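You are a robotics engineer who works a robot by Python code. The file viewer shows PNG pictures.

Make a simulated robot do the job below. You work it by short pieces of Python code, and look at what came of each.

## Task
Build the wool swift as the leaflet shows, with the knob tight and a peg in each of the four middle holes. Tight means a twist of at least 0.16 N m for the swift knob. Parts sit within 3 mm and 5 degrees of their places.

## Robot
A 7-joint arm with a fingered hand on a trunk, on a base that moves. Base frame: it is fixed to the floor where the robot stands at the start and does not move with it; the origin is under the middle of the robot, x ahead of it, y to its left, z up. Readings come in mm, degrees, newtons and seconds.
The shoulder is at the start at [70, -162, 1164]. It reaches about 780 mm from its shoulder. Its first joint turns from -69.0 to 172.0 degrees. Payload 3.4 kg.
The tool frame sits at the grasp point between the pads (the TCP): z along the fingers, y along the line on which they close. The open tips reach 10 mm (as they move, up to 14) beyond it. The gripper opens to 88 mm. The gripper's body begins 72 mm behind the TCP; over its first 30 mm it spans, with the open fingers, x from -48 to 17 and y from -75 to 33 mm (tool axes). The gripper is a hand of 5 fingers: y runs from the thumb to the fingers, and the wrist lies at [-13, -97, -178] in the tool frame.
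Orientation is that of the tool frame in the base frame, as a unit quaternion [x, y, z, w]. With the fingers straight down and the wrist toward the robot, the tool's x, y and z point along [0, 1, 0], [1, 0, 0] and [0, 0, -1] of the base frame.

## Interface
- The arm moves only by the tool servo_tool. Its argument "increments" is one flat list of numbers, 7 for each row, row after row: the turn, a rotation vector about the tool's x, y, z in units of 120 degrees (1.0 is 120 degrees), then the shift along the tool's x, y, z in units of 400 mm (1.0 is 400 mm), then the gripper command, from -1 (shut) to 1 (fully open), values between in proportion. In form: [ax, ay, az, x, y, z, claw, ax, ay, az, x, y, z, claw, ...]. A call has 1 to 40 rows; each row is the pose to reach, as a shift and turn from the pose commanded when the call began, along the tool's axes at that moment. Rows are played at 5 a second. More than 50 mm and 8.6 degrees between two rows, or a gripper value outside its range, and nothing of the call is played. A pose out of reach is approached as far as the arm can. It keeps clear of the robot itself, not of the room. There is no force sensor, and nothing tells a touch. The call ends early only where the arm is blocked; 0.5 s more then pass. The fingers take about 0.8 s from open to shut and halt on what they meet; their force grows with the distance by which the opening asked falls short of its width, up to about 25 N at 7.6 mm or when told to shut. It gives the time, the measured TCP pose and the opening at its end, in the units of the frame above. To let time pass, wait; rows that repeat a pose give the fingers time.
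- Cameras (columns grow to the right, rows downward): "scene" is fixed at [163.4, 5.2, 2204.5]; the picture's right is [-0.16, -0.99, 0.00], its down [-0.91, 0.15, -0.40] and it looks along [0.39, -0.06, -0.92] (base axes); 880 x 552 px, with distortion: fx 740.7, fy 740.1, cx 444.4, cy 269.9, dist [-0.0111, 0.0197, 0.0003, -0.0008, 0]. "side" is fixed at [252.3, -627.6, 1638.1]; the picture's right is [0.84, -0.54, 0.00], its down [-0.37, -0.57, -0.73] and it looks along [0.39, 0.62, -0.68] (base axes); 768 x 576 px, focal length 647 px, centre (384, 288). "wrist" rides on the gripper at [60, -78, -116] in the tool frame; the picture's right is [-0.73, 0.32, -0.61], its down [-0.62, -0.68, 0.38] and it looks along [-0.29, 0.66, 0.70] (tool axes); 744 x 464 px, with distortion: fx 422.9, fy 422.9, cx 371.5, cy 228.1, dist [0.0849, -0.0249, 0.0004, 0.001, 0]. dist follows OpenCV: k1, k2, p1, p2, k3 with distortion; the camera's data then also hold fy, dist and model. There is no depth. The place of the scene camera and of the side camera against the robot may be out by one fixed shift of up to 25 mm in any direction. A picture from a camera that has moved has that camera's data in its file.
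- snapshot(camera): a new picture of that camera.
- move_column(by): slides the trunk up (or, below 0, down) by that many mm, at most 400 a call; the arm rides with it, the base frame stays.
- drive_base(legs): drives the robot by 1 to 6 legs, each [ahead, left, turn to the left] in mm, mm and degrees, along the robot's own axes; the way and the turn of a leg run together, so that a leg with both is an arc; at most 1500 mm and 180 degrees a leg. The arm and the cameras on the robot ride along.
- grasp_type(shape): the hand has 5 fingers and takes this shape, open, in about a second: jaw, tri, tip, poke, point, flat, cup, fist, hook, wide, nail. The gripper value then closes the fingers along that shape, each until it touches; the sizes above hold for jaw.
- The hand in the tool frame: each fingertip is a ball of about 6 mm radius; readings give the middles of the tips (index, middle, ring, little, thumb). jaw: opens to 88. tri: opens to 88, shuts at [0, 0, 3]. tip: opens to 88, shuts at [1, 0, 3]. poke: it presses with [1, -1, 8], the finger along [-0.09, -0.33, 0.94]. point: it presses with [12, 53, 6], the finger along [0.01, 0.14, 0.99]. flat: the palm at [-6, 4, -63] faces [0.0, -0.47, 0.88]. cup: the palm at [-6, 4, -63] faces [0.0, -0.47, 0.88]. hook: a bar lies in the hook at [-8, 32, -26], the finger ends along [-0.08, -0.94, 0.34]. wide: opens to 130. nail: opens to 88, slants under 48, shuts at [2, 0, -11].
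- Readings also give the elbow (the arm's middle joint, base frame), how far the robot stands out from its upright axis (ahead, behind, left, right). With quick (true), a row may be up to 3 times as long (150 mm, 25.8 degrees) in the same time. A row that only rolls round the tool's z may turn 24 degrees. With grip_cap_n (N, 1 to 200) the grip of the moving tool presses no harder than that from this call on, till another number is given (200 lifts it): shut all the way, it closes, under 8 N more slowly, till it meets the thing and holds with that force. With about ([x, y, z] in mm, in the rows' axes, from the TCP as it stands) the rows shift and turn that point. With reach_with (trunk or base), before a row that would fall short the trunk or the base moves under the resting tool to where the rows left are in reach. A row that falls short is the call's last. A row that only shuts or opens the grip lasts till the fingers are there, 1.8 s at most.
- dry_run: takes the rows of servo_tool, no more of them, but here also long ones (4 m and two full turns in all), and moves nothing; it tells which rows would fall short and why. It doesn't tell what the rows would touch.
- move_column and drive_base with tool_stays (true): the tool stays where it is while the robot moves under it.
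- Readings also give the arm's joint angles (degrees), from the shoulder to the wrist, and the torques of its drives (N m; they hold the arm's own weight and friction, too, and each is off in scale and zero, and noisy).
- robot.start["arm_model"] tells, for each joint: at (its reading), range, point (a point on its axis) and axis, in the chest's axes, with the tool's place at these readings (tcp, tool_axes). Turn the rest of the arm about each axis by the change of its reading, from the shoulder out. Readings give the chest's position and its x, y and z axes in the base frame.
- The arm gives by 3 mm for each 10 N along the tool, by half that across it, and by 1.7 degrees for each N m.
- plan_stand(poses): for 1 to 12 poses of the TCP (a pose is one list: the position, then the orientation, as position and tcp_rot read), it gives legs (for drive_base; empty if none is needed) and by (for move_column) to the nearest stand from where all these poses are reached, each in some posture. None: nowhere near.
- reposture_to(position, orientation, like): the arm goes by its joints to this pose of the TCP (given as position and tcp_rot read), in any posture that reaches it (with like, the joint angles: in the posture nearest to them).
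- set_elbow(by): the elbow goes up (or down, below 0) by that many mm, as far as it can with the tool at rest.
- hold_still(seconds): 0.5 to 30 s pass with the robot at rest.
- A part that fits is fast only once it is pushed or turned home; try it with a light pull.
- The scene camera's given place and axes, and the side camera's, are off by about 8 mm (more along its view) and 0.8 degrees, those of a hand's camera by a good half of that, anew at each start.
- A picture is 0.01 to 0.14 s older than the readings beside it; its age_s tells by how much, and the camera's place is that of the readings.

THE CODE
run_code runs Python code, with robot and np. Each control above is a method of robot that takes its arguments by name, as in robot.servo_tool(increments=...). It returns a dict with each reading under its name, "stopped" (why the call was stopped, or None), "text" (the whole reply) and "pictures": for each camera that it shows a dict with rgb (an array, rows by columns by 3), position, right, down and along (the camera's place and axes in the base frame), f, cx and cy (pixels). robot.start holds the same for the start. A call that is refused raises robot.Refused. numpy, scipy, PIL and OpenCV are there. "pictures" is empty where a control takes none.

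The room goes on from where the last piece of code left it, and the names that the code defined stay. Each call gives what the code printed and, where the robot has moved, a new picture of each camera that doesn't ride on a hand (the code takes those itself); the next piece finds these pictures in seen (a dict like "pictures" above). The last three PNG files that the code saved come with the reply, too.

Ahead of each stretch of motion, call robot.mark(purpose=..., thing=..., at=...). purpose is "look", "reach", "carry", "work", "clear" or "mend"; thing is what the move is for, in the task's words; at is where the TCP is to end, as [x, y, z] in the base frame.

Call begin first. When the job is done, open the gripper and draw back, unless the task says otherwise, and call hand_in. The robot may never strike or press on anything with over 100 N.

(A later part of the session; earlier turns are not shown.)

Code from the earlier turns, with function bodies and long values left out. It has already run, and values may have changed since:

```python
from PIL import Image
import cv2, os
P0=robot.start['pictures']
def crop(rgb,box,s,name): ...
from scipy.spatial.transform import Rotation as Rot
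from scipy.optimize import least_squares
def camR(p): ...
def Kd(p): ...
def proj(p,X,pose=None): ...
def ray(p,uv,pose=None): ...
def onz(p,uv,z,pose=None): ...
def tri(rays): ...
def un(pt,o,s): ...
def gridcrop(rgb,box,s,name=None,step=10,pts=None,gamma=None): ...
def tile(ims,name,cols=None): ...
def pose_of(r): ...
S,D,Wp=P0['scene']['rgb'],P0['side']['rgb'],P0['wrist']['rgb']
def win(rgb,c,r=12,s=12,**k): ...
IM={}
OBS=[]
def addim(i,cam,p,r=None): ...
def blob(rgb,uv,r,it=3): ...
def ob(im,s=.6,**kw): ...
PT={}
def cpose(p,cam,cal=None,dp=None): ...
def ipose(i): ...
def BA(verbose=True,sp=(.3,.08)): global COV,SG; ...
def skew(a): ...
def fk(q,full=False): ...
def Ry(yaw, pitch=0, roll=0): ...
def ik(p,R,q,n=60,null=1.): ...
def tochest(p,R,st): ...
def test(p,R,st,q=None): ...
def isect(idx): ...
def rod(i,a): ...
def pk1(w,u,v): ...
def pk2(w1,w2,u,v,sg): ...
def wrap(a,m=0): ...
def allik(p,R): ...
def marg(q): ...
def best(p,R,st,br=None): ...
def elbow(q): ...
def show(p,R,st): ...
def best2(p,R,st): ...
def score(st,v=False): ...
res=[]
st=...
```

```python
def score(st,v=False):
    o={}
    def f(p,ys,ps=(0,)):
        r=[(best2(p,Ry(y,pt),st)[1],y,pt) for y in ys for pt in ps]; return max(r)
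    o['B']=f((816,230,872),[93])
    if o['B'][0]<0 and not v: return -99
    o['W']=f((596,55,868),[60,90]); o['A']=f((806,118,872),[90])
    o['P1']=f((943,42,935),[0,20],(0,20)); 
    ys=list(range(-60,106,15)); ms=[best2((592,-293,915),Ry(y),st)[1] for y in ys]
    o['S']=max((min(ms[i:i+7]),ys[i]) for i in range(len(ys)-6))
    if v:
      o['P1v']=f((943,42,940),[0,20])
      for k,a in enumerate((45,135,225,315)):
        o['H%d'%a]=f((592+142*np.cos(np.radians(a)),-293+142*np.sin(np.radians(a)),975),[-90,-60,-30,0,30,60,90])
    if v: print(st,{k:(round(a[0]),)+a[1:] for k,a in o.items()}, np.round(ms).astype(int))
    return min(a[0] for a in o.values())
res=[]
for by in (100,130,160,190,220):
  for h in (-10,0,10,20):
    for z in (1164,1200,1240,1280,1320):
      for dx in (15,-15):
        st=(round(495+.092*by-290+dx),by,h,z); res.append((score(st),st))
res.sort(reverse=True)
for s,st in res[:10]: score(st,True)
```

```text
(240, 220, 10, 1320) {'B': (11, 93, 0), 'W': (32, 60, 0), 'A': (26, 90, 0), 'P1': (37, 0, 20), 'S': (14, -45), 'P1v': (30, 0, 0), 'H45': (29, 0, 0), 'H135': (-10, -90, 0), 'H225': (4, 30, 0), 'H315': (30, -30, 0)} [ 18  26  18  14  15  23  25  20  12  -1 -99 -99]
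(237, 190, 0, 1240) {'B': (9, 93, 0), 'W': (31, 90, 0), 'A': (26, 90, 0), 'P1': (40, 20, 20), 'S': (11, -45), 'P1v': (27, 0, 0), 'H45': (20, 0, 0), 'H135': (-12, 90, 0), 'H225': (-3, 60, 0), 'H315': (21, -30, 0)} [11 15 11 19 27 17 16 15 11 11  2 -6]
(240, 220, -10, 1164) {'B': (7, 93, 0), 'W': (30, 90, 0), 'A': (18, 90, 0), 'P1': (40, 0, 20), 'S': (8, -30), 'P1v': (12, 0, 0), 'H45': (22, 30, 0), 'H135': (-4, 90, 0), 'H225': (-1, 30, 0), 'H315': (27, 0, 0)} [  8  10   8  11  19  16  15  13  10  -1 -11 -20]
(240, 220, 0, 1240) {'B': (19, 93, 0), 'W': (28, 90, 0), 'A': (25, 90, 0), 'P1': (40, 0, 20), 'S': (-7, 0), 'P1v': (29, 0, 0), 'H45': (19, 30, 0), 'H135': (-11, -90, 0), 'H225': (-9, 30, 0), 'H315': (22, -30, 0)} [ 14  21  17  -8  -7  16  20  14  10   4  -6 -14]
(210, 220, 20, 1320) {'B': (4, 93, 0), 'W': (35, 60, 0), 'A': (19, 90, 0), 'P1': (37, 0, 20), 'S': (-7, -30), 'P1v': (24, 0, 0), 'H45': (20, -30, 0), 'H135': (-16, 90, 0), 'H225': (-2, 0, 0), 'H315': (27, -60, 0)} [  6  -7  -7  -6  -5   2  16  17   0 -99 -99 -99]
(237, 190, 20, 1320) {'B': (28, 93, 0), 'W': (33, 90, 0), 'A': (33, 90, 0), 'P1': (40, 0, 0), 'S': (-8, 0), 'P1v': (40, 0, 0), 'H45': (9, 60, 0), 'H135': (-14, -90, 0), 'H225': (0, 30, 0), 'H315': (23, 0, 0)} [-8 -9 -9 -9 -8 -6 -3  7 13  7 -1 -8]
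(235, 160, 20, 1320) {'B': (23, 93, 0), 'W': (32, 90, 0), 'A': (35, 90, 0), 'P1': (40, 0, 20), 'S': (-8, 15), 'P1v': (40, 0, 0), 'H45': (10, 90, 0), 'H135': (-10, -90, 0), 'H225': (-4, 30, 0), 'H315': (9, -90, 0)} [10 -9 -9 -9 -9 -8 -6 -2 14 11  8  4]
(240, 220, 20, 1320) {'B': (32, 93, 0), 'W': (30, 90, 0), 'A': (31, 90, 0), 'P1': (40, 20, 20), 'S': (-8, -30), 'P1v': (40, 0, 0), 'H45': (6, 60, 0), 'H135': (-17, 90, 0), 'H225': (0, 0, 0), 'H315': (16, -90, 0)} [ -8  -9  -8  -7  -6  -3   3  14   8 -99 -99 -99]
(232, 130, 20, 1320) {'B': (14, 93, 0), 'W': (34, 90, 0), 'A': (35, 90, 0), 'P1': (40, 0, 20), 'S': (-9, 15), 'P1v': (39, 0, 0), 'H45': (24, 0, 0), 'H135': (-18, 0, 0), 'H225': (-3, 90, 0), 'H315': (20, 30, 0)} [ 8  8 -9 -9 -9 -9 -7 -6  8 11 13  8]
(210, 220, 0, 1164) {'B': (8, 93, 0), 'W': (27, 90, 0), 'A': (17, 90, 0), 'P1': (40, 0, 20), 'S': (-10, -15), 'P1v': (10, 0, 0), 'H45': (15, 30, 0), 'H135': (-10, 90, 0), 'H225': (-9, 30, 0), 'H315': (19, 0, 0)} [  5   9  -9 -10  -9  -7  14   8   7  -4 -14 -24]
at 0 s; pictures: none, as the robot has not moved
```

```python
for b in [(225,110,15),(228,130,12),(225,90,20),(215,60,15),(230,150,10)]:
    print(b)
    for z in (1200,1240,1280,1320,1360,1400,1440):
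        st=b+(z,)
        f=lambda p,y,pt=0: '%3d'%best2(p,Ry(y,pt),st)[1]
        print('  ',z,'W',f((596,55,868),60),'A',f((800,118,872),90),'B',f((816,230,872),93),'K',f((703,15,872),45),'P1',f((943,42,940),0),'P2',f((883,42,940),0),'S',' '.join(f((592,-293,915),y) for y in (-45,-20,0,20,45,70,90,120)),
          'H',' '.join('%3d'%max(best2((592+142*np.cos(np.radians(a)),-293+142*np.sin(np.radians(a)),975),Ry(y),st)[1] for y in (-30,0,30,60,90)) for a in (45,135,225,315)))
```

```text
(225, 110, 15)
   1200 W   8 A  35 B  31 K  25 P1  33 P2  29 S -21 -26 -27 -26 -22 -15 -10  -4 H   7 -33 -23  -3
   1240 W  14 A  35 B  22 K  30 P1  37 P2  32 S -15 -19 -20 -20 -16 -11  -6   0 H  17 -28 -18   0
   1280 W  20 A  35 B   0 K  35 P1  35 P2  33 S   8 -13 -14 -13 -10  -5   8   4 H  27 -22 -13  10
   1320 W  28 A  28 B -99 K  40 P1  26 P2  37 S  16  17   8   5  19  19  13   9 H  23 -16  -7  28
   1360 W  36 A   4 B -99 K  39 P1  10 P2  39 S  21  28  24  25  24  22  15   9 H  34   3   0  34
   1400 W  39 A -99 B -99 K  39 P1 -99 P2  38 S  27  34  32  31  32  24  15   6 H  36  11  10  37
   1440 W  39 A -99 B -99 K  39 P1 -99 P2  23 S  33  40  39  36  36  22   8 -99 H  40  19  15  39
(228, 130, 12)
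   1200 W   9 A  33 B  30 K  27 P1  35 P2  30 S -19 -24 -24 -23 -18 -12  -6  -5 H  12 -29 -18  -3
   1240 W  14 A  33 B  22 K  31 P1  37 P2  32 S -14 -18 -19 -17 -13  -7   4  -2 H  20 -25 -14   8
   1280 W  21 A  34 B   0 K  35 P1  34 P2  35 S   8 -11 -12 -11  -8   6   7   2 H  22 -20  -9  15
   1320 W  29 A  26 B -99 K  39 P1  24 P2  37 S  18  23  16  17  22  18  11   6 H  27 -14  -2  29
   1360 W  37 A -99 B -99 K  39 P1   5 P2  40 S  24  30  29  29  28  20  14   5 H  32   8   5  31
   1400 W  39 A -99 B -99 K  40 P1 -99 P2  37 S  29  34  35  33  33  21  11   0 H  36  14  11  36
   1440 W  39 A -99 B -99 K  40 P1 -99 P2  21 S  36  39  38  40  34  16 -99 -99 H  40  21  22  40
(225, 90, 20)
   1200 W   6 A  37 B  34 K  23 P1  32 P2  27 S -25 -30 -31 -30 -26 -21 -16  -9 H  -2 -39 -27  -4
   1240 W  11 A  38 B  28 K  28 P1  36 P2  30 S -18 -22 -23 -23 -20 -16 -11  -5 H   8 -33 -21   0
   1280 W  18 A  37 B  14 K  33 P1  38 P2  32 S -11 -15 -16 -16 -13 -10  -6   2 H  21 -26 -15   5
   1320 W  26 A  34 B -99 K  38 P1  33 P2  36 S  13   5  -9  -8  -6  13  13   7 H  22 -14  -9  17
   1360 W  34 A  18 B -99 K  39 P1  21 P2  39 S  19  19  14  14  20  21  18  12 H  31   1  -2  25
   1400 W  39 A -99 B -99 K  39 P1 -99 P2  40 S  25  27  24  25  27  26  19  11 H  34   9   5  37
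   1440 W  39 A -99 B -99 K  39 P1 -99 P2  29 S  31  33  32  33  32  25  15   4 H  38  17  13  40
(215, 60, 15)
   1200 W  10 A  35 B   4 K  27 P1  33 P2  28 S -14 -21 -24 -24 -21 -15 -10  -2 H  18 -28 -27   2
   1240 W  16 A  34 B -99 K  32 P1  31 P2  31 S   3 -15 -18 -18 -15 -10   2   2 H  22 -24 -22   5
   1280 W  23 A  30 B -99 K  37 P1  24 P2  32 S   2  17 -11 -12 -10   6   8   6 H  18 -19 -17  20
   1320 W  30 A  14 B -99 K  39 P1   9 P2  36 S  14  23  24  21  20  22  16  12 H  29 -13 -11  28
   1360 W  38 A -99 B -99 K  39 P1 -99 P2  40 S  17  27  28  27  28  26  18  16 H  33  12  -5  33
   1400 W  39 A -99 B -99 K  40 P1 -99 P2  28 S  20  33  34  33  32  27  21  15 H  37  17   8  37
   1440 W  40 A -99 B -99 K  40 P1 -99 P2   0 S  27  38  39  38  39  30  21  11 H  38  23  17  40
(230, 150, 10)
   1200 W  10 A  32 B  29 K  28 P1  36 P2  31 S -18 -22 -23 -21 -16  -9  -3  -7 H  15 -27 -13   8
   1240 W  15 A  32 B  24 K  32 P1  38 P2  33 S -13 -17 -17 -15 -11  -4   4  -5 H  21 -24  -9  11
   1280 W  22 A  32 B   4 K  36 P1  32 P2  36 S   9 -10 -11 -10  -5  11   7   0 H  16 -19  -4  25
   1320 W  29 A  24 B -99 K  40 P1  23 P2  39 S  20  26  21  24  26  16  11   2 H  28  -4  -3  28
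   1360 W  38 A -99 B -99 K  39 P1 -99 P2  40 S  26  30  33  31  28  19   9   0 H  30   8   7  33
   1400 W  39 A -99 B -99 K  40 P1 -99 P2  36 S  32  37  37  35  30  17   3 -99 H  35  16  15  38
   1440 W  39 A -99 B -99 K  39 P1 -99 P2  19 S  38  39  40  40  29 -99 -99 -99 H  40  23  24  38
at 0 s; pictures: none, as the robot has not moved
```

```python
def brief(r):
    p,R=pose_of(r); yaw=np.degrees(np.arctan2(R[1,1],R[0,1]))
    print('t',r['time_s'],'p',p,'yaw %.2f'%yaw,'z',(R[:,2]*57.3).round(2)[:2],'w',r['gripper_width'],'stop',r['stopped'])
    print('   q',r['joint angles'],'tq',r['joint torques'],'base',r['robot x, y, heading'],'chest',r['chest position'],'elb',r['elbow'])
def snap(i,cam='wrist'):
    r=robot.snapshot(camera=cam); addim(i,cam,r['pictures'][cam],r); return r
robot.mark(purpose='reach',thing='washer',at=[596,55,868])
r=robot.move_column(by=176); brief(r)
snap('w1')
r=robot.drive_base(legs=[[238,80,15]]); brief(r); print(r['text'])
r=snap('w2'); print(r['text'])
tile([IM['w1']['p']['rgb'],IM['w2']['p']['rgb']],'a.png')
```

```text
t 2.7 p [ 251.3  108.5 1286.1] yaw 0.08 z [-0.16  0.16] w 87.5 stop None
   q [142.5, -3.5, -87.8, 129.4, -77.3, 81.1, -47.7] tq [6.3, 4.67, 2.85, -3.11, -0.31, 0.43, -0.04] base [0.3, -0.7, -0.1] chest [0.1, -0.5, 1339.6] elb [256.2, -114.1, 1584.1]
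t 5.0 p [ 433.8  276.1 1286.8] yaw 14.79 z [-0.09  0.07] w 87.5 stop None
   q [142.5, -3.5, -87.8, 129.4, -77.2, 81.1, -47.8] tq [5.5, 3.86, 2.57, -3.22, -0.44, 0.32, 0.08] base [216.1, 107.5, 14.7] chest [219.2, 108.1, 1340.2] elb [495.0, 62.2, 1583.0]
time_s: 5.0
position: [433.8, 276.1, 1286.8]
tcp_rot: [0.61, 0.792, 0.0, -0.001]
gripper_width: 87.5
shape: jaw
fingertips: [[5.0, 49.5, 2.2], [-9.0, 50.3, 2.6], [-23.2, 49.0, 0.6], [-35.8, 48.0, -15.9], [0.0, -49.7, 1.6]]
joint angles: [142.5, -3.5, -87.8, 129.4, -77.2, 81.1, -47.8]
joint torques: [5.5, 3.86, 2.57, -3.22, -0.44, 0.32, 0.08]
elbow: [495.0, 62.2, 1583.0]
trunk travel left (down, up): [-825.0, 115.0]
robot x, y, heading: [216.1, 107.5, 14.7]
stands out: [329.0, 261.0, 261.0, 261.0]
chest position: [219.2, 108.1, 1340.2]
chest axes: [[0.967, 0.2547, 0.0002], [-0.2547, 0.967, 0.0003], [-0.0001, -0.0004, 1.0]]
taken
at 5 s; pictures: scene, side, a.png
```

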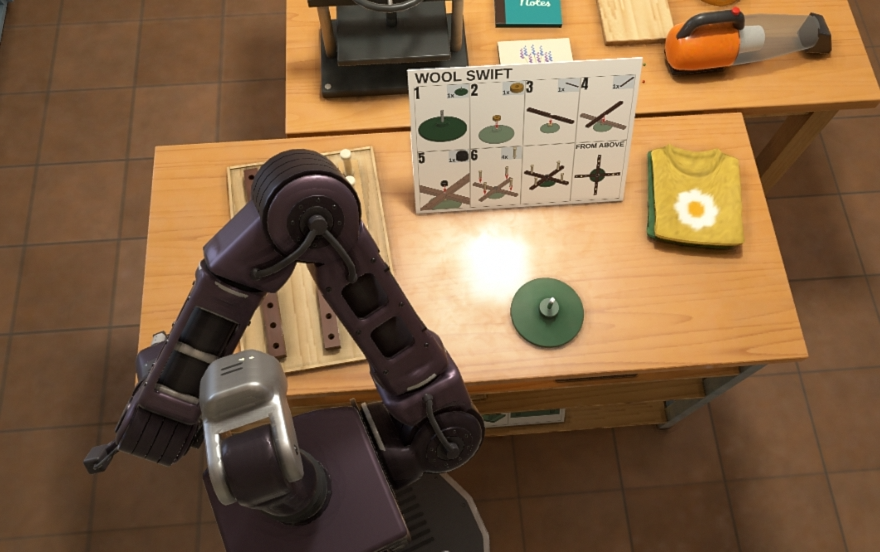

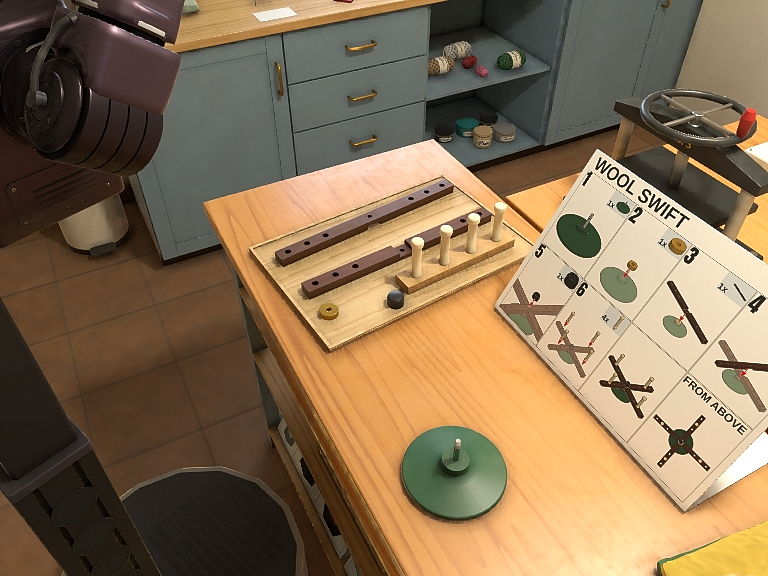

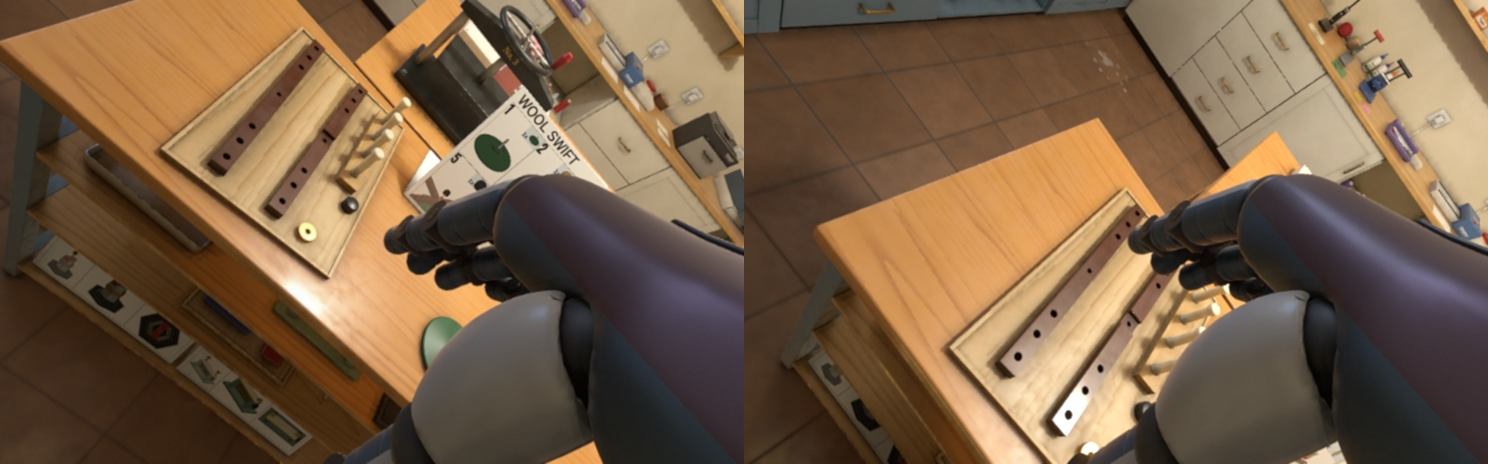

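```python
HOLES=['B1','B2','B3','B0','B4','B5','B6','A1','A2','A3','A4','A5','A6','W']
def autoobs(i,names,shift=(0,0),add=True,show=None,rad=None,tol=None):
    p=IM[i]['p'];po=ipose(i);ims=[];out={}
    for n in names:
        uv=proj(p,PT[n],po)[0]+shift; d=(PT[n]-po[0])@po[1][:,2]
        if d<0 or not(8<uv[0]<p['rgb'].shape[1]-8 and 8<uv[1]<p['rgb'].shape[0]-8): continue
        rr=(rad or (4.3 if n in('B0','A0','W') else 5.2))*p['f']/d
        q=blob(p['rgb'],uv,rr*1.25+1.8,5); out[n]=q
        R=int(max(10,rr*2.5)); im=gridcrop(p['rgb'],(q[0]-R,q[1]-R,q[0]+R,q[1]+R),160/(2*R),step=0,pts=[q]); cv2.putText(im,n+' %.1f %.1f'%tuple(q-uv),(2,14),0,.45,(0,255,255),1); ims.append(im)
    return out,ims
o1,i1=autoobs('w1',HOLES);o2,i2=autoobs('w2',HOLES)
tile(i1+i2,'a.png',7)
```

```text
at 5 s; pictures: a.png
```

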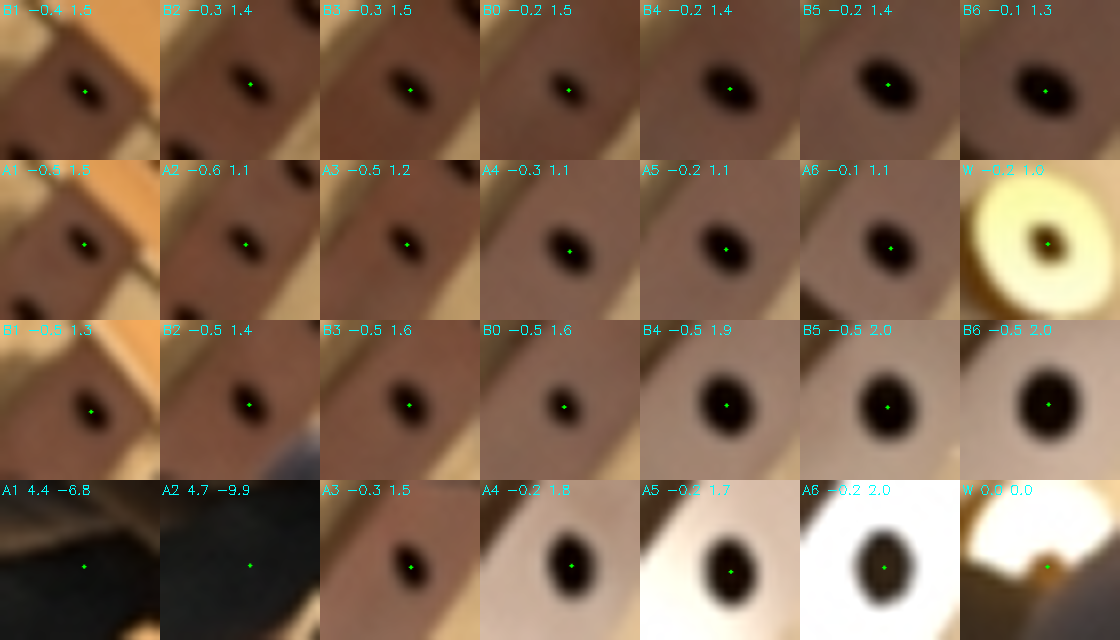

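```python
for n,q in o1.items(): OBS.append(('w1',n,q,.25))
for n,q in o2.items():
    if n not in('A1','A2','W'): OBS.append(('w2',n,q,.25))
BA(sp=(.6,.1))
for n in ['W','A0','A3','B0','S','H','P1','P4','T1']: print(n,PT[n],SG[2][n])
def stand(r):
    c=r['chest position'];a=r['chest axes'][0]; return (c[0],c[1],np.degrees(np.arctan2(a[1],a[0])),c[2])
def toworld(p,st): return Rot.from_euler('z',st[2],degrees=True).apply(p)+[st[0],st[1],st[3]]
st=stand(r)
show((596,55,1010),Ry(60),st)
qa=np.array(r['joint angles'])
qb=allik(*tochest((596,55,1010),Ry(60),st)); qb=qb[(qb[:,5]<0)&(qb[:,2]==-80)&(marg(qb)>3)][0]
for t in np.linspace(0,1,11):
    q=qa+t*(qb-qa); p,R,_,po=fk(q,True); print(toworld(p,st),toworld(po[4],st),toworld(po[3],st))
```

```text
scene [ 9.75  5.3  16.41 -0.72  0.79  0.12] +- [5.21 6.28 5.26 0.26 0.24 0.21]
side [6.55 8.4  8.97 0.02 0.19 0.2 ] +- [5.52 3.03 4.92 0.13 0.23 0.16]
wrist [-2.43 -9.7   7.04  0.8   0.19  0.01] +- [0.96 0.85 2.87 0.17 0.16 0.16]
sc0 rms 0.15 [] 
sd0 rms 0.15 [] 
w0 rms 0.65 [] [ 0.18 -0.08 -0.06 -0.05  0.03  0.01]
w1 rms 0.05 [] [-0.14  0.15  0.11  0.02 -0.04  0.03]
w2 rms 0.05 [] [ 0.03 -0.01 -0.06  0.03 -0.   -0.03]
W [592.27  56.6  877.23] [3.29 2.11 2.94]
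A0 [780.45 119.22 876.29] [4.13 2.47 3.1 ]
A3 [879.95 120.11 885.51] [4.63 2.7  2.95]
B0 [778.71 228.46 885.53] [4.03 2.31 2.95]
S [ 588.61 -288.91  934.12] [3.81 3.49 3.34]
H [ 588.62 -288.92  892.64] [3.81 3.49 3.49]
P1 [936.82  44.4  958.  ] [4.99 3.02 2.77]
P4 [757.32  42.4  957.99] [4.08 2.54 2.77]
T1 [536.11 485.18 859.01] [3.37 2.57 3.69]
Traceback (most recent call last):
  File "code17", line 10, in <module>
    st=stand(r)
  File "code17", line 8, in stand
    c=r['chest position'];a=r['chest axes'][0]; return (c[0],c[1],np.degrees(np.arctan2(a[1],a[0])),c[2])
      ~^^^^^^^^^^^^^^^^^^
KeyError: 'chest position'
at 5 s; pictures: none, as the robot has not moved
```

```python
print(r.keys())
LAST={'position':[433.8,276.1,1286.8],'tcp_rot':[0.61,0.792,0.0,-0.001],'joint angles':[142.5,-3.5,-87.8,129.4,-77.2,81.1,-47.8],'chest position':[219.2,108.1,1340.2],'chest axes':[[0.967,0.2547,0.0002]]}
def snap(i,cam='wrist'):
    r=robot.snapshot(camera=cam); addim(i,cam,r['pictures'][cam],LAST); return r['pictures'][cam]
IM['w2']['r']=LAST
p,R=pose_of(LAST); print(R.T@(IM['w2']['p']['position']-p),(R.T@camR(IM['w2']['p'])).T.round(4).tolist())
st=stand(LAST)
show((592,56,1010),Ry(60),st)
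qa=np.array(LAST['joint angles'])
qb=allik(*tochest((592,56,1010),Ry(60),st)); qb=qb[(qb[:,5]<0)&(qb[:,2]==-80)&(marg(qb)>3)][0]
for t in np.linspace(0,1,11):
    q=qa+t*(qb-qa); p,R,_,po=fk(q,True); print(toworld(p,st),toworld(po[4],st),toworld(po[3],st))
print('at grasp');show((592,56,875),Ry(60),st)
print('at spindle');show((589,-289,945),Ry(10),st)
```

```text
dict_keys(['stopped', 'text', 'taken', 'pictures'])
[  61.15  -79.82 -116.91] [[-0.7256, 0.3235, -0.6073], [-0.6247, -0.6798, 0.3842], [-0.2886, 0.6582, 0.6954]]
     [  97.   64. -140.  135.   19.  -33.   63.] elb [ 547. -250. 1337.]
     [  81.   69. -120.  135.   30.  -37.   47.] elb [ 525. -268. 1305.]
     [  64.   71. -100.  135.   36.  -41.   38.] elb [ 508. -276. 1279.]
     [ 47.  71. -80. 135.  40. -45.  30.] elb [ 492. -280. 1256.]
     [ 29.  69. -60. 135.  43. -49.  23.] elb [ 475. -281. 1230.]
     [ 13.  64. -40. 135.  46. -56.  14.] elb [ 451. -275. 1194.]
     [  0.  51. -20. 135.  48. -68.   2.] elb [ 414. -250. 1138.]
[ 433.39  277.49 1285.85] [ 451.35  134.58 1556.43] [ 495.46   62.97 1583.09]
[ 388.78  272.73 1272.85] [ 502.05  110.08 1536.73] [ 544.81   34.31 1551.41]
[ 353.75  278.31 1290.7 ] [ 546.92   82.65 1505.84] [ 584.67    3.02 1510.11]
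[ 347.45  292.29 1327.71] [ 582.89   52.17 1466.16] [ 612.61  -30.83 1462.47]
[ 379.07  308.61 1363.4 ] [ 607.77   18.73 1420.8 ] [ 627.18  -66.92 1412.3 ]
[ 444.01  318.35 1376.05] [ 620.3   -17.3  1373.38] [ 628.12 -104.64 1363.63]
[ 525.13  312.07 1350.92] [ 620.36  -55.28 1327.66] [ 616.29 -143.11 1320.36]
[ 598.53  282.57 1285.83] [ 608.86  -94.32 1287.21] [ 593.66 -181.22 1285.86]
[ 641.48  227.17 1192.33] [ 587.72 -133.31 1255.1 ] [ 563.04 -217.67 1262.76]
[ 639.76  148.92 1092.08] [ 559.63 -170.98 1233.6 ] [ 527.9  -251.07 1252.63]
[ 591.9    56.08 1009.97] [ 527.83 -205.96 1224.01] [ 492.01 -280.01 1255.9 ]
at grasp
     [  74.   50. -140.  113.  -19.  -29.   97.] elb [ 578. -195. 1259.]
     [  60.   57. -120.  113.   -2.  -27.   71.] elb [ 543. -226. 1232.]
     [  45.   59. -100.  113.   12.  -27.   49.] elb [ 513. -242. 1208.]
     [ 30.  59. -80. 113.  23. -30.  31.] elb [ 483. -250. 1184.]
     [ 14.  57. -60. 113.  32. -35.  14.] elb [ 449. -251. 1158.]
     [  1.  50. -40. 113.  38. -42.  -2.] elb [ 408. -240. 1125.]
     [-10.  36. -20. 113.  42. -53. -20.] elb [ 357. -204. 1084.]
     [-14.  15.   0. 113.  39. -70. -42.] elb [ 306. -120. 1043.]
at spindle
     [  93.  111. -140.  104.   54.   -9.   24.] elb [ 315. -339. 1312.]
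     [ 131.  138. -140.  104.   67.  -45.  -18.] elb [ 242. -283. 1180.]
     [  60.  103. -120.  104.  -49.   -8.  137.] elb [ 363. -338. 1348.]
     [  35.  101. -100.  104.  -64.  -13.  156.] elb [ 386. -334. 1361.]
     [ 10. 101. -80. 104. -68. -18. 164.] elb [ 406. -329. 1370.]
     [-49.  42.  40. 104.  67. -45. -18.] elb [ 242. -283. 1180.]
at 5 s; pictures: none, as the robot has not moved
```

```python
for i in('w0','w1','w2'): print(IM[i]['p']['position'],IM[i]['p']['along'].tolist())
def quat(R): return Rot.from_matrix(R).as_quat().tolist()
robot.mark(purpose='reach',thing='washer',at=[592,56,872])
LAST=robot.reposture_to(position=[592,56,985],orientation=quat(Ry(60)),like=[30,68,-62,130,40,-46,22]); brief(LAST)
LAST=robot.grasp_type(shape='tri'); brief(LAST); print(LAST['fingertips'])
p=snap('w3'); Image.fromarray(p['rgb']).resize((1488,928),Image.BICUBIC).save('a.png')
pp,R=pose_of(LAST); print(R.T@(p['position']-pp),(R.T@camR(p)).T.round(4).tolist())
```

```text
[ 171.6  168.7 1227.6] [0.6578, -0.2872, -0.6963]
[ 172.4  167.8 1402.4] [0.6568, -0.2879, -0.6969]
[ 341.2  314.7 1403.9] [0.7089, -0.1102, -0.6966]
t 9.6 p [591.4  56.6 984.9] yaw 60.20 z [0. 0.] w 87.6 stop None
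   q [26.6, 67.1, -61.5, 132.0, 39.2, -46.5, 22.4] tq [5.41, 6.04, 3.83, 2.51, -0.01, 0.54, -0.04] base [216.2, 107.5, 14.7] chest [220.3, 107.3, 1340.7] elb [472.8, -275.5, 1214.2]
t 10.5 p [591.9  56.7 985. ] yaw 60.20 z [0. 0.] w 86.3 stop None
   q [26.6, 67.1, -61.5, 131.9, 39.3, -46.5, 22.4] tq [5.25, 6.72, 3.76, 2.82, -0.1, 0.47, 0.01] base [216.2, 107.5, 14.7] chest [220.3, 107.3, 1340.7] elb [472.8, -275.5, 1214.2]
[[7.0, 48.8, 1.7], [-7.4, 49.6, 3.6], [-20.3, -6.1, -43.6], [-29.7, -7.2, -48.1], [0.0, -49.7, 1.6]]
[  59.53  -78.57 -115.4 ] [[-0.7262, 0.3232, -0.6068], [-0.6233, -0.6819, 0.3828], [-0.29, 0.6562, 0.6967]]
at 10 s; pictures: scene, side, a.png
```

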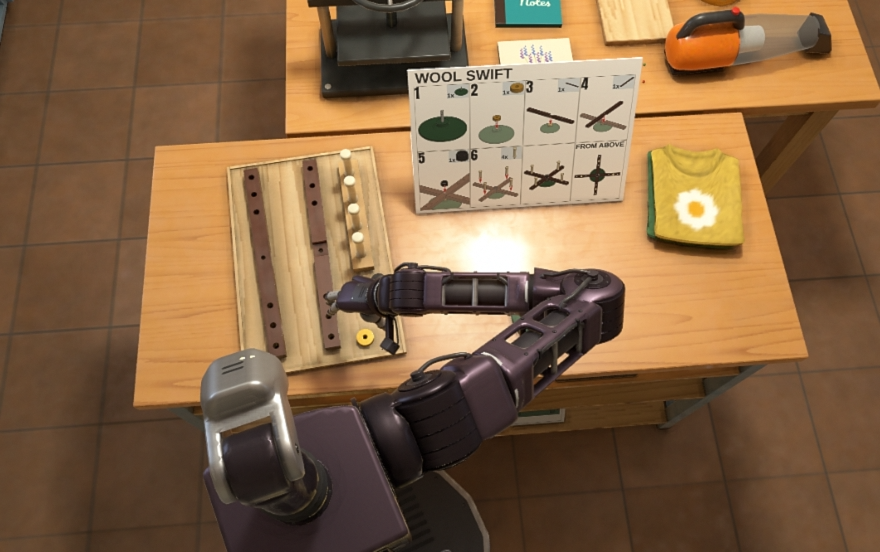

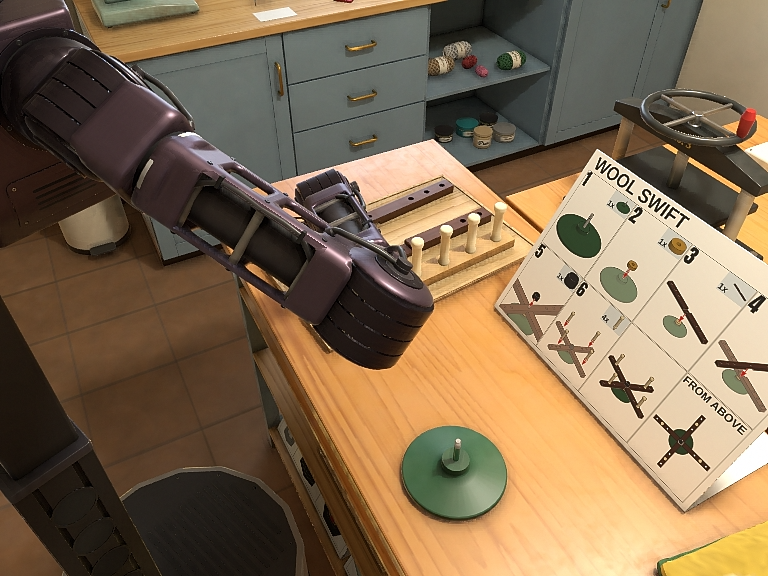

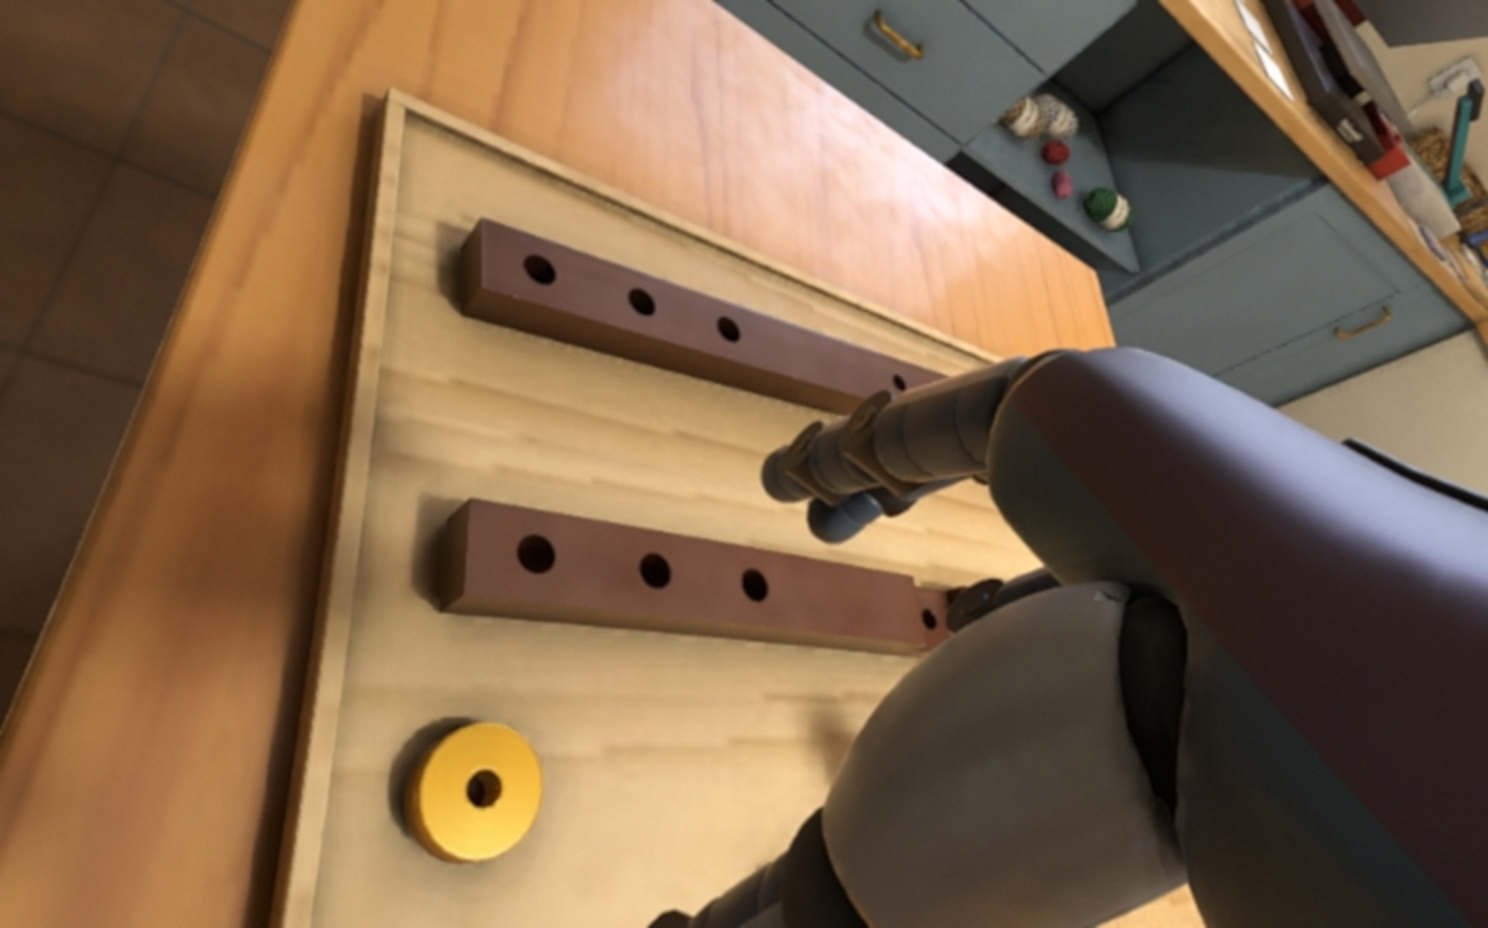

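```python
from scipy.ndimage import map_coordinates, gaussian_filter1d
def samp(rgb,uv):
    return np.stack([map_coordinates(rgb[...,c].astype(float),[uv[...,1],uv[...,0]],order=1,mode='nearest') for c in range(3)],-1)
def edgepts(rgb,uv,nrm,w=4,pol=None,minG=3,ch=None):
    t=np.arange(-w,w+.01,.25); P=uv[:,None]+nrm[:,None]*t[None,:,None]
    tg=np.c_[-nrm[:,1],nrm[:,0]]
    V=sum(samp(rgb,P+tg[:,None]*s) for s in(-.7,0,.7))/3
    G=gaussian_filter1d(V,2,axis=1,order=1,mode='nearest')*4
    if ch is not None: g=G@np.array(ch,float); g=np.abs(g) if pol is None else g*pol
    else: g=np.linalg.norm(G,axis=2) if pol is None else pol*G.sum(2)/1.73
    k=g[:,2:-2].argmax(1)+2; i=np.arange(len(k)); gm=g[i,k]
    wt=np.clip(g-.6*gm[:,None],0,None)*(np.abs(t[None]-t[k][:,None])<=2); off=(wt*t).sum(1)/(wt.sum(1)+1e-9)
    ok=(gm>minG)&(k>2)&(k<len(t)-3)&(uv[:,0]>2)&(uv[:,1]>2)&(uv[:,0]<rgb.shape[1]-3)&(uv[:,1]<rgb.shape[0]-3)
    return uv+nrm*off[:,None],ok,gm
def circ(c,r,a): return np.c_[c[0]+r*np.cos(a),c[1]+r*np.sin(a),np.full(len(a),c[2])]
def circ_edges(p,po,c,r,a,w=4,**k):
    uv=proj(p,circ(c,r,a),po); t=proj(p,circ(c,r,a+.01),po)-uv; t/=np.linalg.norm(t,axis=1)[:,None]
    n=np.c_[t[:,1],-t[:,0]]; n*=np.sign((n*(uv-proj(p,c,po))).sum(1))[:,None]
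    e,ok,g=edgepts(p['rgb'],uv,n,w,**k); return e[ok]
def fitcirc(p,po,c,r,a=None,ws=(5,3,2),fixr=False,**k):
    a=np.radians(np.arange(0,360,6.)) if a is None else np.radians(np.array(a,float)); c=np.array(c,float)
    for w in ws:
        e=circ_edges(p,po,c,r,a,w,**k); X=onz(p,e,c[2],po)
        s=least_squares(lambda x:np.hypot(X[:,0]-x[0],X[:,1]-x[1])-(r if fixr else x[2]),[c[0],c[1],r],loss='cauchy',f_scale=.15)
        c[:2]=s.x[:2]; r=r if fixr else s.x[2]
    return c,r,e,np.median(np.abs(s.fun))
def holeobs(i,names,rad=None,start=None):
    p=IM[i]['p'];po=ipose(i);out={};ims=[]
    for n in names:
        c=PT[n].copy(); r0=rad or (4.3 if n in('B0','A0','W') else 5.2); uv0=proj(p,c,po)[0]
        d=(c-po[0])@po[1][:,2]; rp=r0*p['f']/d
        q=blob(p['rgb'],uv0 if start is None or n not in start else start[n],rp*1.4+2,6); c=onz(p,q,c[2],po)
        c,r,e,m=fitcirc(p,po,c,r0,ws=(3,2),pol=1); q=proj(p,c,po)[0]; out[n]=q
        R=int(max(10,rp*2)); im=gridcrop(p['rgb'],(q[0]-R,q[1]-R,q[0]+R,q[1]+R),200/(2*R),step=0,pts=np.vstack([e[::2],q]),gamma=.7)
        cv2.putText(im,n+' %.1f %.1f r%.2f'%(*(q-uv0),r),(2,14),0,.45,(0,255,255),1); ims.append(im)
    return out,ims
o3,ims=holeobs('w3',['B0','B4','B5','B6','A0','A4','A5','A6','W'],start={'W':(242,394),'A0':(464.5,309.5),'B0':(449,191)})
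p=IM['w3']['p']
tile(ims,'a.png',5)
gridcrop(p['rgb'],(190,345,290,445),9,'b.png')
gridcrop(p['rgb'],(370,205,460,285),9,'c.png',gamma=.6)
```

```text
at 10 s; pictures: a.png, b.png, c.png
```

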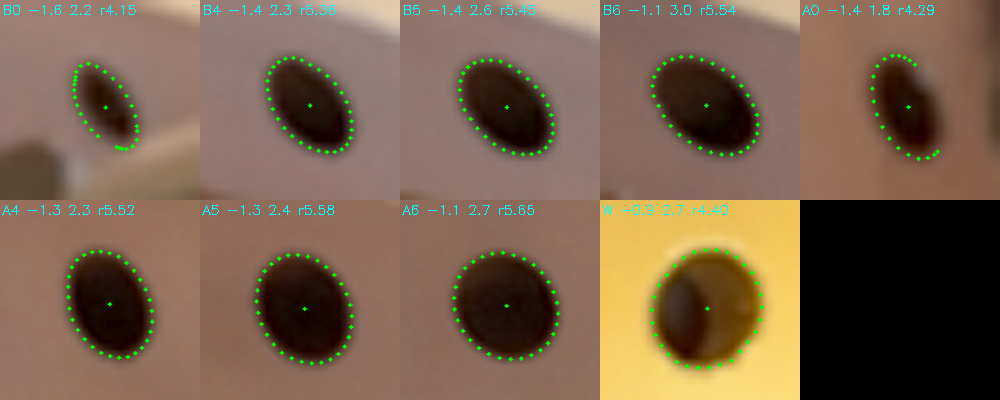

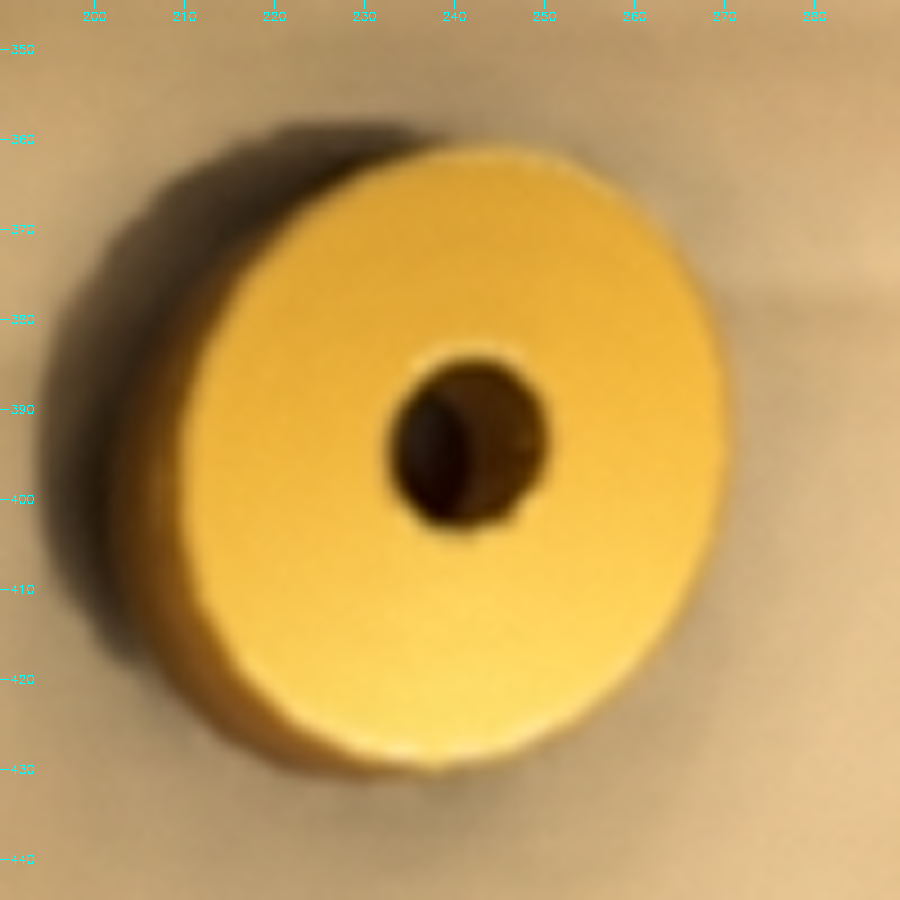

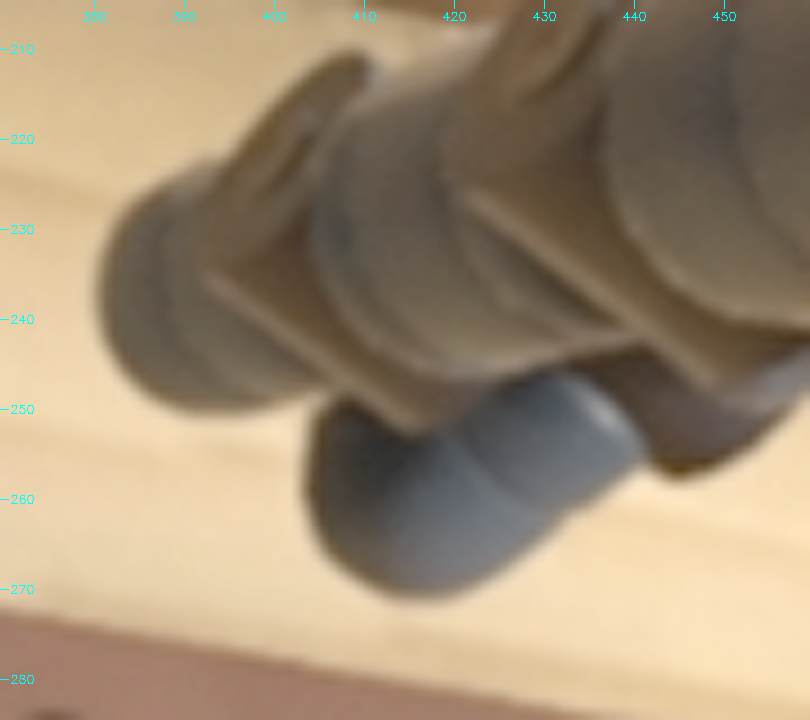

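```python
for n,q in o3.items(): OBS.append(('w3',n,q,.25 if n not in('A0','B0') else .4))
def relcam():
    ps=[];Rs=[]
    for i,d in IM.items():
        if d['cam']=='wrist' and d['r'] is not None and 'position' in d['r']:
            p,R=pose_of(d['r']); ps.append(R.T@(d['p']['position']-p)); Rs.append(R.T@camR(d['p']))
    return np.array(ps),Rot.from_matrix(Rs)
ps,Rs=relcam(); print(ps)
CT=np.array([60.1,-78.4,-116.1]); CR=Rs.mean().as_matrix()
def toolfromcam(p):
    R=camR(p)@CR.T; return p['position']-R@CT,R
OBS[:]=[o for o in OBS if isinstance(o[1],str)]
def tipobs(i,uvs,s=1.5):
    pt,Rt=toolfromcam(IM[i]['p']); T=np.array(IM[i]['r']['fingertips'])@Rt.T+pt
    for k,uv in uvs.items(): OBS.append((i,T[k],np.array(uv,float),s))
tipobs('w0',dict(enumerate([(397.5,240),(420,261),(447.5,277),(498,288.5)])))
tipobs('w3',{0:(394.3,236.8),1:(416.5,258.2)})
BA(sp=(.6,.1))
for n in ['W','A0','A3','A4','B0','S','H','P1','P4','T1']: print(n,PT[n],SG[2][n])
po=ipose('w3');p=IM['w3']['p']
c,r,e,m=fitcirc(p,po,PT['W'],16.5,ch=(1,.5,-1.5),pol=-1); print(c,r,m)
pts=[e]
for h in (10,12):
    pts.append(proj(p,circ(c-[0,0,h],r,np.radians(np.arange(120,330,8))),po))
gridcrop(p['rgb'],(190,345,290,445),9,'b.png',pts=np.vstack(pts),gamma=.7)
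```

```text
[[  60.14  -78.62 -116.53]
 [  61.15  -79.82 -116.91]
 [  59.53  -78.57 -115.4 ]]
scene [10.07  3.77 15.08 -0.74  0.82  0.08] +- [4.77 5.83 3.61 0.23 0.21 0.19]
side [ 8.61  9.06  7.38 -0.01  0.18  0.18] +- [4.4  2.5  3.25 0.12 0.21 0.14]
wrist [-2.07 -9.56  7.33  0.78  0.21 -0.03] +- [0.69 0.71 1.39 0.13 0.12 0.15]
sc0 rms 0.14 [] 
sd0 rms 0.16 [] 
w0 rms 0.66 [] [ 0.14 -0.07 -0.23 -0.08  0.1   0.01]
w1 rms 0.05 [] [-0.16  0.14  0.03  0.02 -0.02  0.03]
w2 rms 0.05 [] [ 0.18  0.12 -0.27  0.06  0.02 -0.02]
w3 rms 0.25 [] [ 0.02 -0.15  0.49  0.09 -0.05 -0.02]
W [593.45  55.49 875.6 ] [1.13 0.59 1.22]
A0 [781.98 118.26 874.64] [1.25 1.11 1.28]
A3 [881.76 119.23 883.69] [1.28 1.39 1.15]
A4 [681.6  117.18 883.69] [1.04 0.79 1.14]
B0 [780.25 227.82 883.67] [1.   1.1  1.14]
S [ 589.89 -290.86  932.81] [2.34 1.37 2.34]
H [ 589.9  -290.87  891.2 ] [2.33 1.37 2.39]
P1 [938.77  43.41 956.45] [1.84 1.77 1.41]
P4 [758.91  41.37 956.44] [1.59 1.28 1.4 ]
T1 [536.96 485.1  856.99] [1.46 1.88 2.24]
[593.26  55.35 875.6 ] 15.891416579017275 0.03130747469711981
at 10 s; pictures: b.png
```

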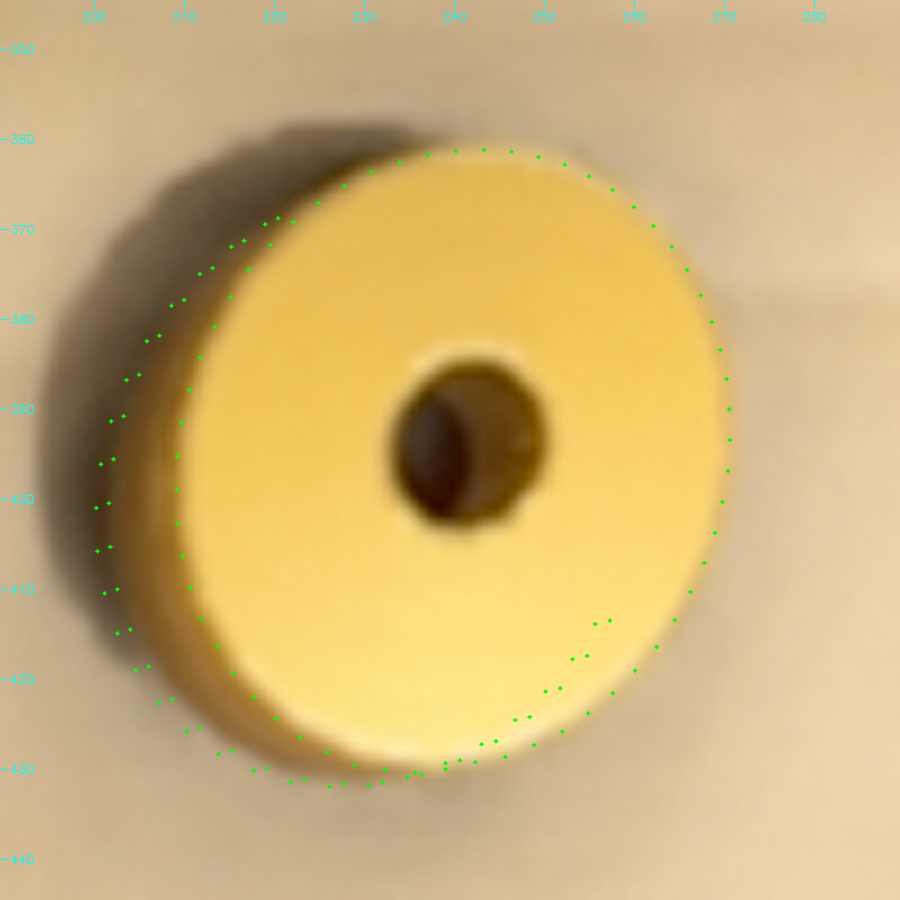

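```python
from scipy.spatial.transform import Slerp
CMD=[np.array([592,56,985.]),Ry(60),88.]
def gv(w): return float(np.clip(2*w/88-1,-1,1))
def rows_for(poses,cmd=None):
    p0,R0=(cmd or CMD)[:2]; out=[]
    for p,R,w in poses:
        out+=list(np.degrees(Rot.from_matrix(R0.T@R).as_rotvec())/120)+list(R0.T@(np.array(p)-p0)/400)+[gv(w)]
    return [float(v) for v in out]
def path(wps,step=40,ang=7.5,blend=35,cmd=None,ease=True,nmin=1):
    c=cmd or CMD
    W_=[(c[0],c[1],c[2])]
    for wp in wps:
        p,R,w=(list(wp)+[None,None])[:3]
        W_.append((np.array(p,float),W_[-1][1] if R is None else R,W_[-1][2] if w is None else w))
    P=np.array([a[0] for a in W_]); RR=Rot.from_matrix(np.array([a[1] for a in W_])); ww=np.array([a[2] for a in W_],float)
    n=len(P); sl=Slerp(np.arange(n),RR)
    u=np.linspace(0,n-1,(n-1)*200+1); X=np.c_[[np.interp(u,np.arange(n),P[:,k]) for k in range(3)]].T
    for k in range(1,n-1):
        l1=np.linalg.norm(P[k]-P[k-1]);l2=np.linalg.norm(P[k+1]-P[k])
        if min(l1,l2)<1e-6: continue
        f1=min(blend/l1,.5);f2=min(blend/l2,.5); a=P[k]+(P[k-1]-P[k])*f1;b=P[k]+(P[k+1]-P[k])*f2
        m=(u>=k-f1)&(u<=k+f2); t=np.interp(u[m],[k-f1,k,k+f2],[0,.5,1])[:,None]; X[m]=(1-t)**2*a+2*t*(1-t)*P[k]+t*t*b
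    Q=sl(u); ds=np.maximum(np.linalg.norm(np.diff(X,axis=0),axis=1)/step,np.degrees((Q[:-1].inv()*Q[1:]).magnitude())/ang)+1e-6
    s=np.r_[0,np.cumsum(ds)]; N=max(nmin,int(np.ceil(s[-1]+(1.5 if ease and s[-1]>1 else 0))))
    v=np.ones(N)
    if ease and N>=3: v[0]=.5;v[-1]=.35
    if ease and N>=5: v[-2]=.7
    ss=np.cumsum(v)/v.sum()*s[-1]; uu=np.clip(np.interp(ss,s,u),0,n-1); uu[-1]=n-1
    return [(np.array([np.interp(x,u,X[:,k]) for k in range(3)]),sl(x).as_matrix(),float(np.interp(x,np.arange(n),ww))) for x in uu]
LOG=[]
def play(poses,quiet=False,**k):
    global LAST
    LAST=robot.servo_tool(increments=rows_for(poses),**k)
    CMD[:]=[np.array(poses[-1][0],float),poses[-1][1],poses[-1][2]]
    p,R=pose_of(LAST); er=np.degrees(Rot.from_matrix(R@CMD[1].T).as_rotvec())
    LOG.append((CMD[0].copy(),CMD[1].copy(),CMD[2],LAST))
    if not quiet: brief(LAST); print('   err',p-CMD[0],er,'tips',[LAST['fingertips'][i] for i in(0,1,4)])
    return LAST
def go(wps,step=40,ang=7.5,blend=35,nmin=1,**k): return play(path(wps,step,ang,blend,nmin=nmin),**k)
def dry(poses): 
    r=robot.dry_run(increments=rows_for(poses)); print(r['text']); return r
def view(i,name='a.png',s=2): 
    p=snap(i); Image.fromarray(p['rgb']).resize((744*s,464*s),Image.BICUBIC).save(name); return p
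go([((593.3,55.4,900),Ry(60),44)],step=30)
p=view('w4')
```

```text
t 12.0 p [593.5  56.1 900.4] yaw 60.20 z [0. 0.] w 42.8 stop None
   q [19.7, 59.9, -64.5, 117.5, 31.5, -36.4, 19.2] tq [4.84, 5.87, 3.61, 3.51, -0.1, 0.41, 0.06] base [216.2, 107.5, 14.7] chest [220.3, 107.3, 1340.8] elb [463.3, -258.4, 1177.4]
   err [0.2 0.7 0.4] [0.  0.  0.2] tips [[7.2, 27.5, 2.6], [-7.0, 28.0, 3.5], [0.1, -26.8, 2.1]]
at 12 s; pictures: scene, side, a.png
```

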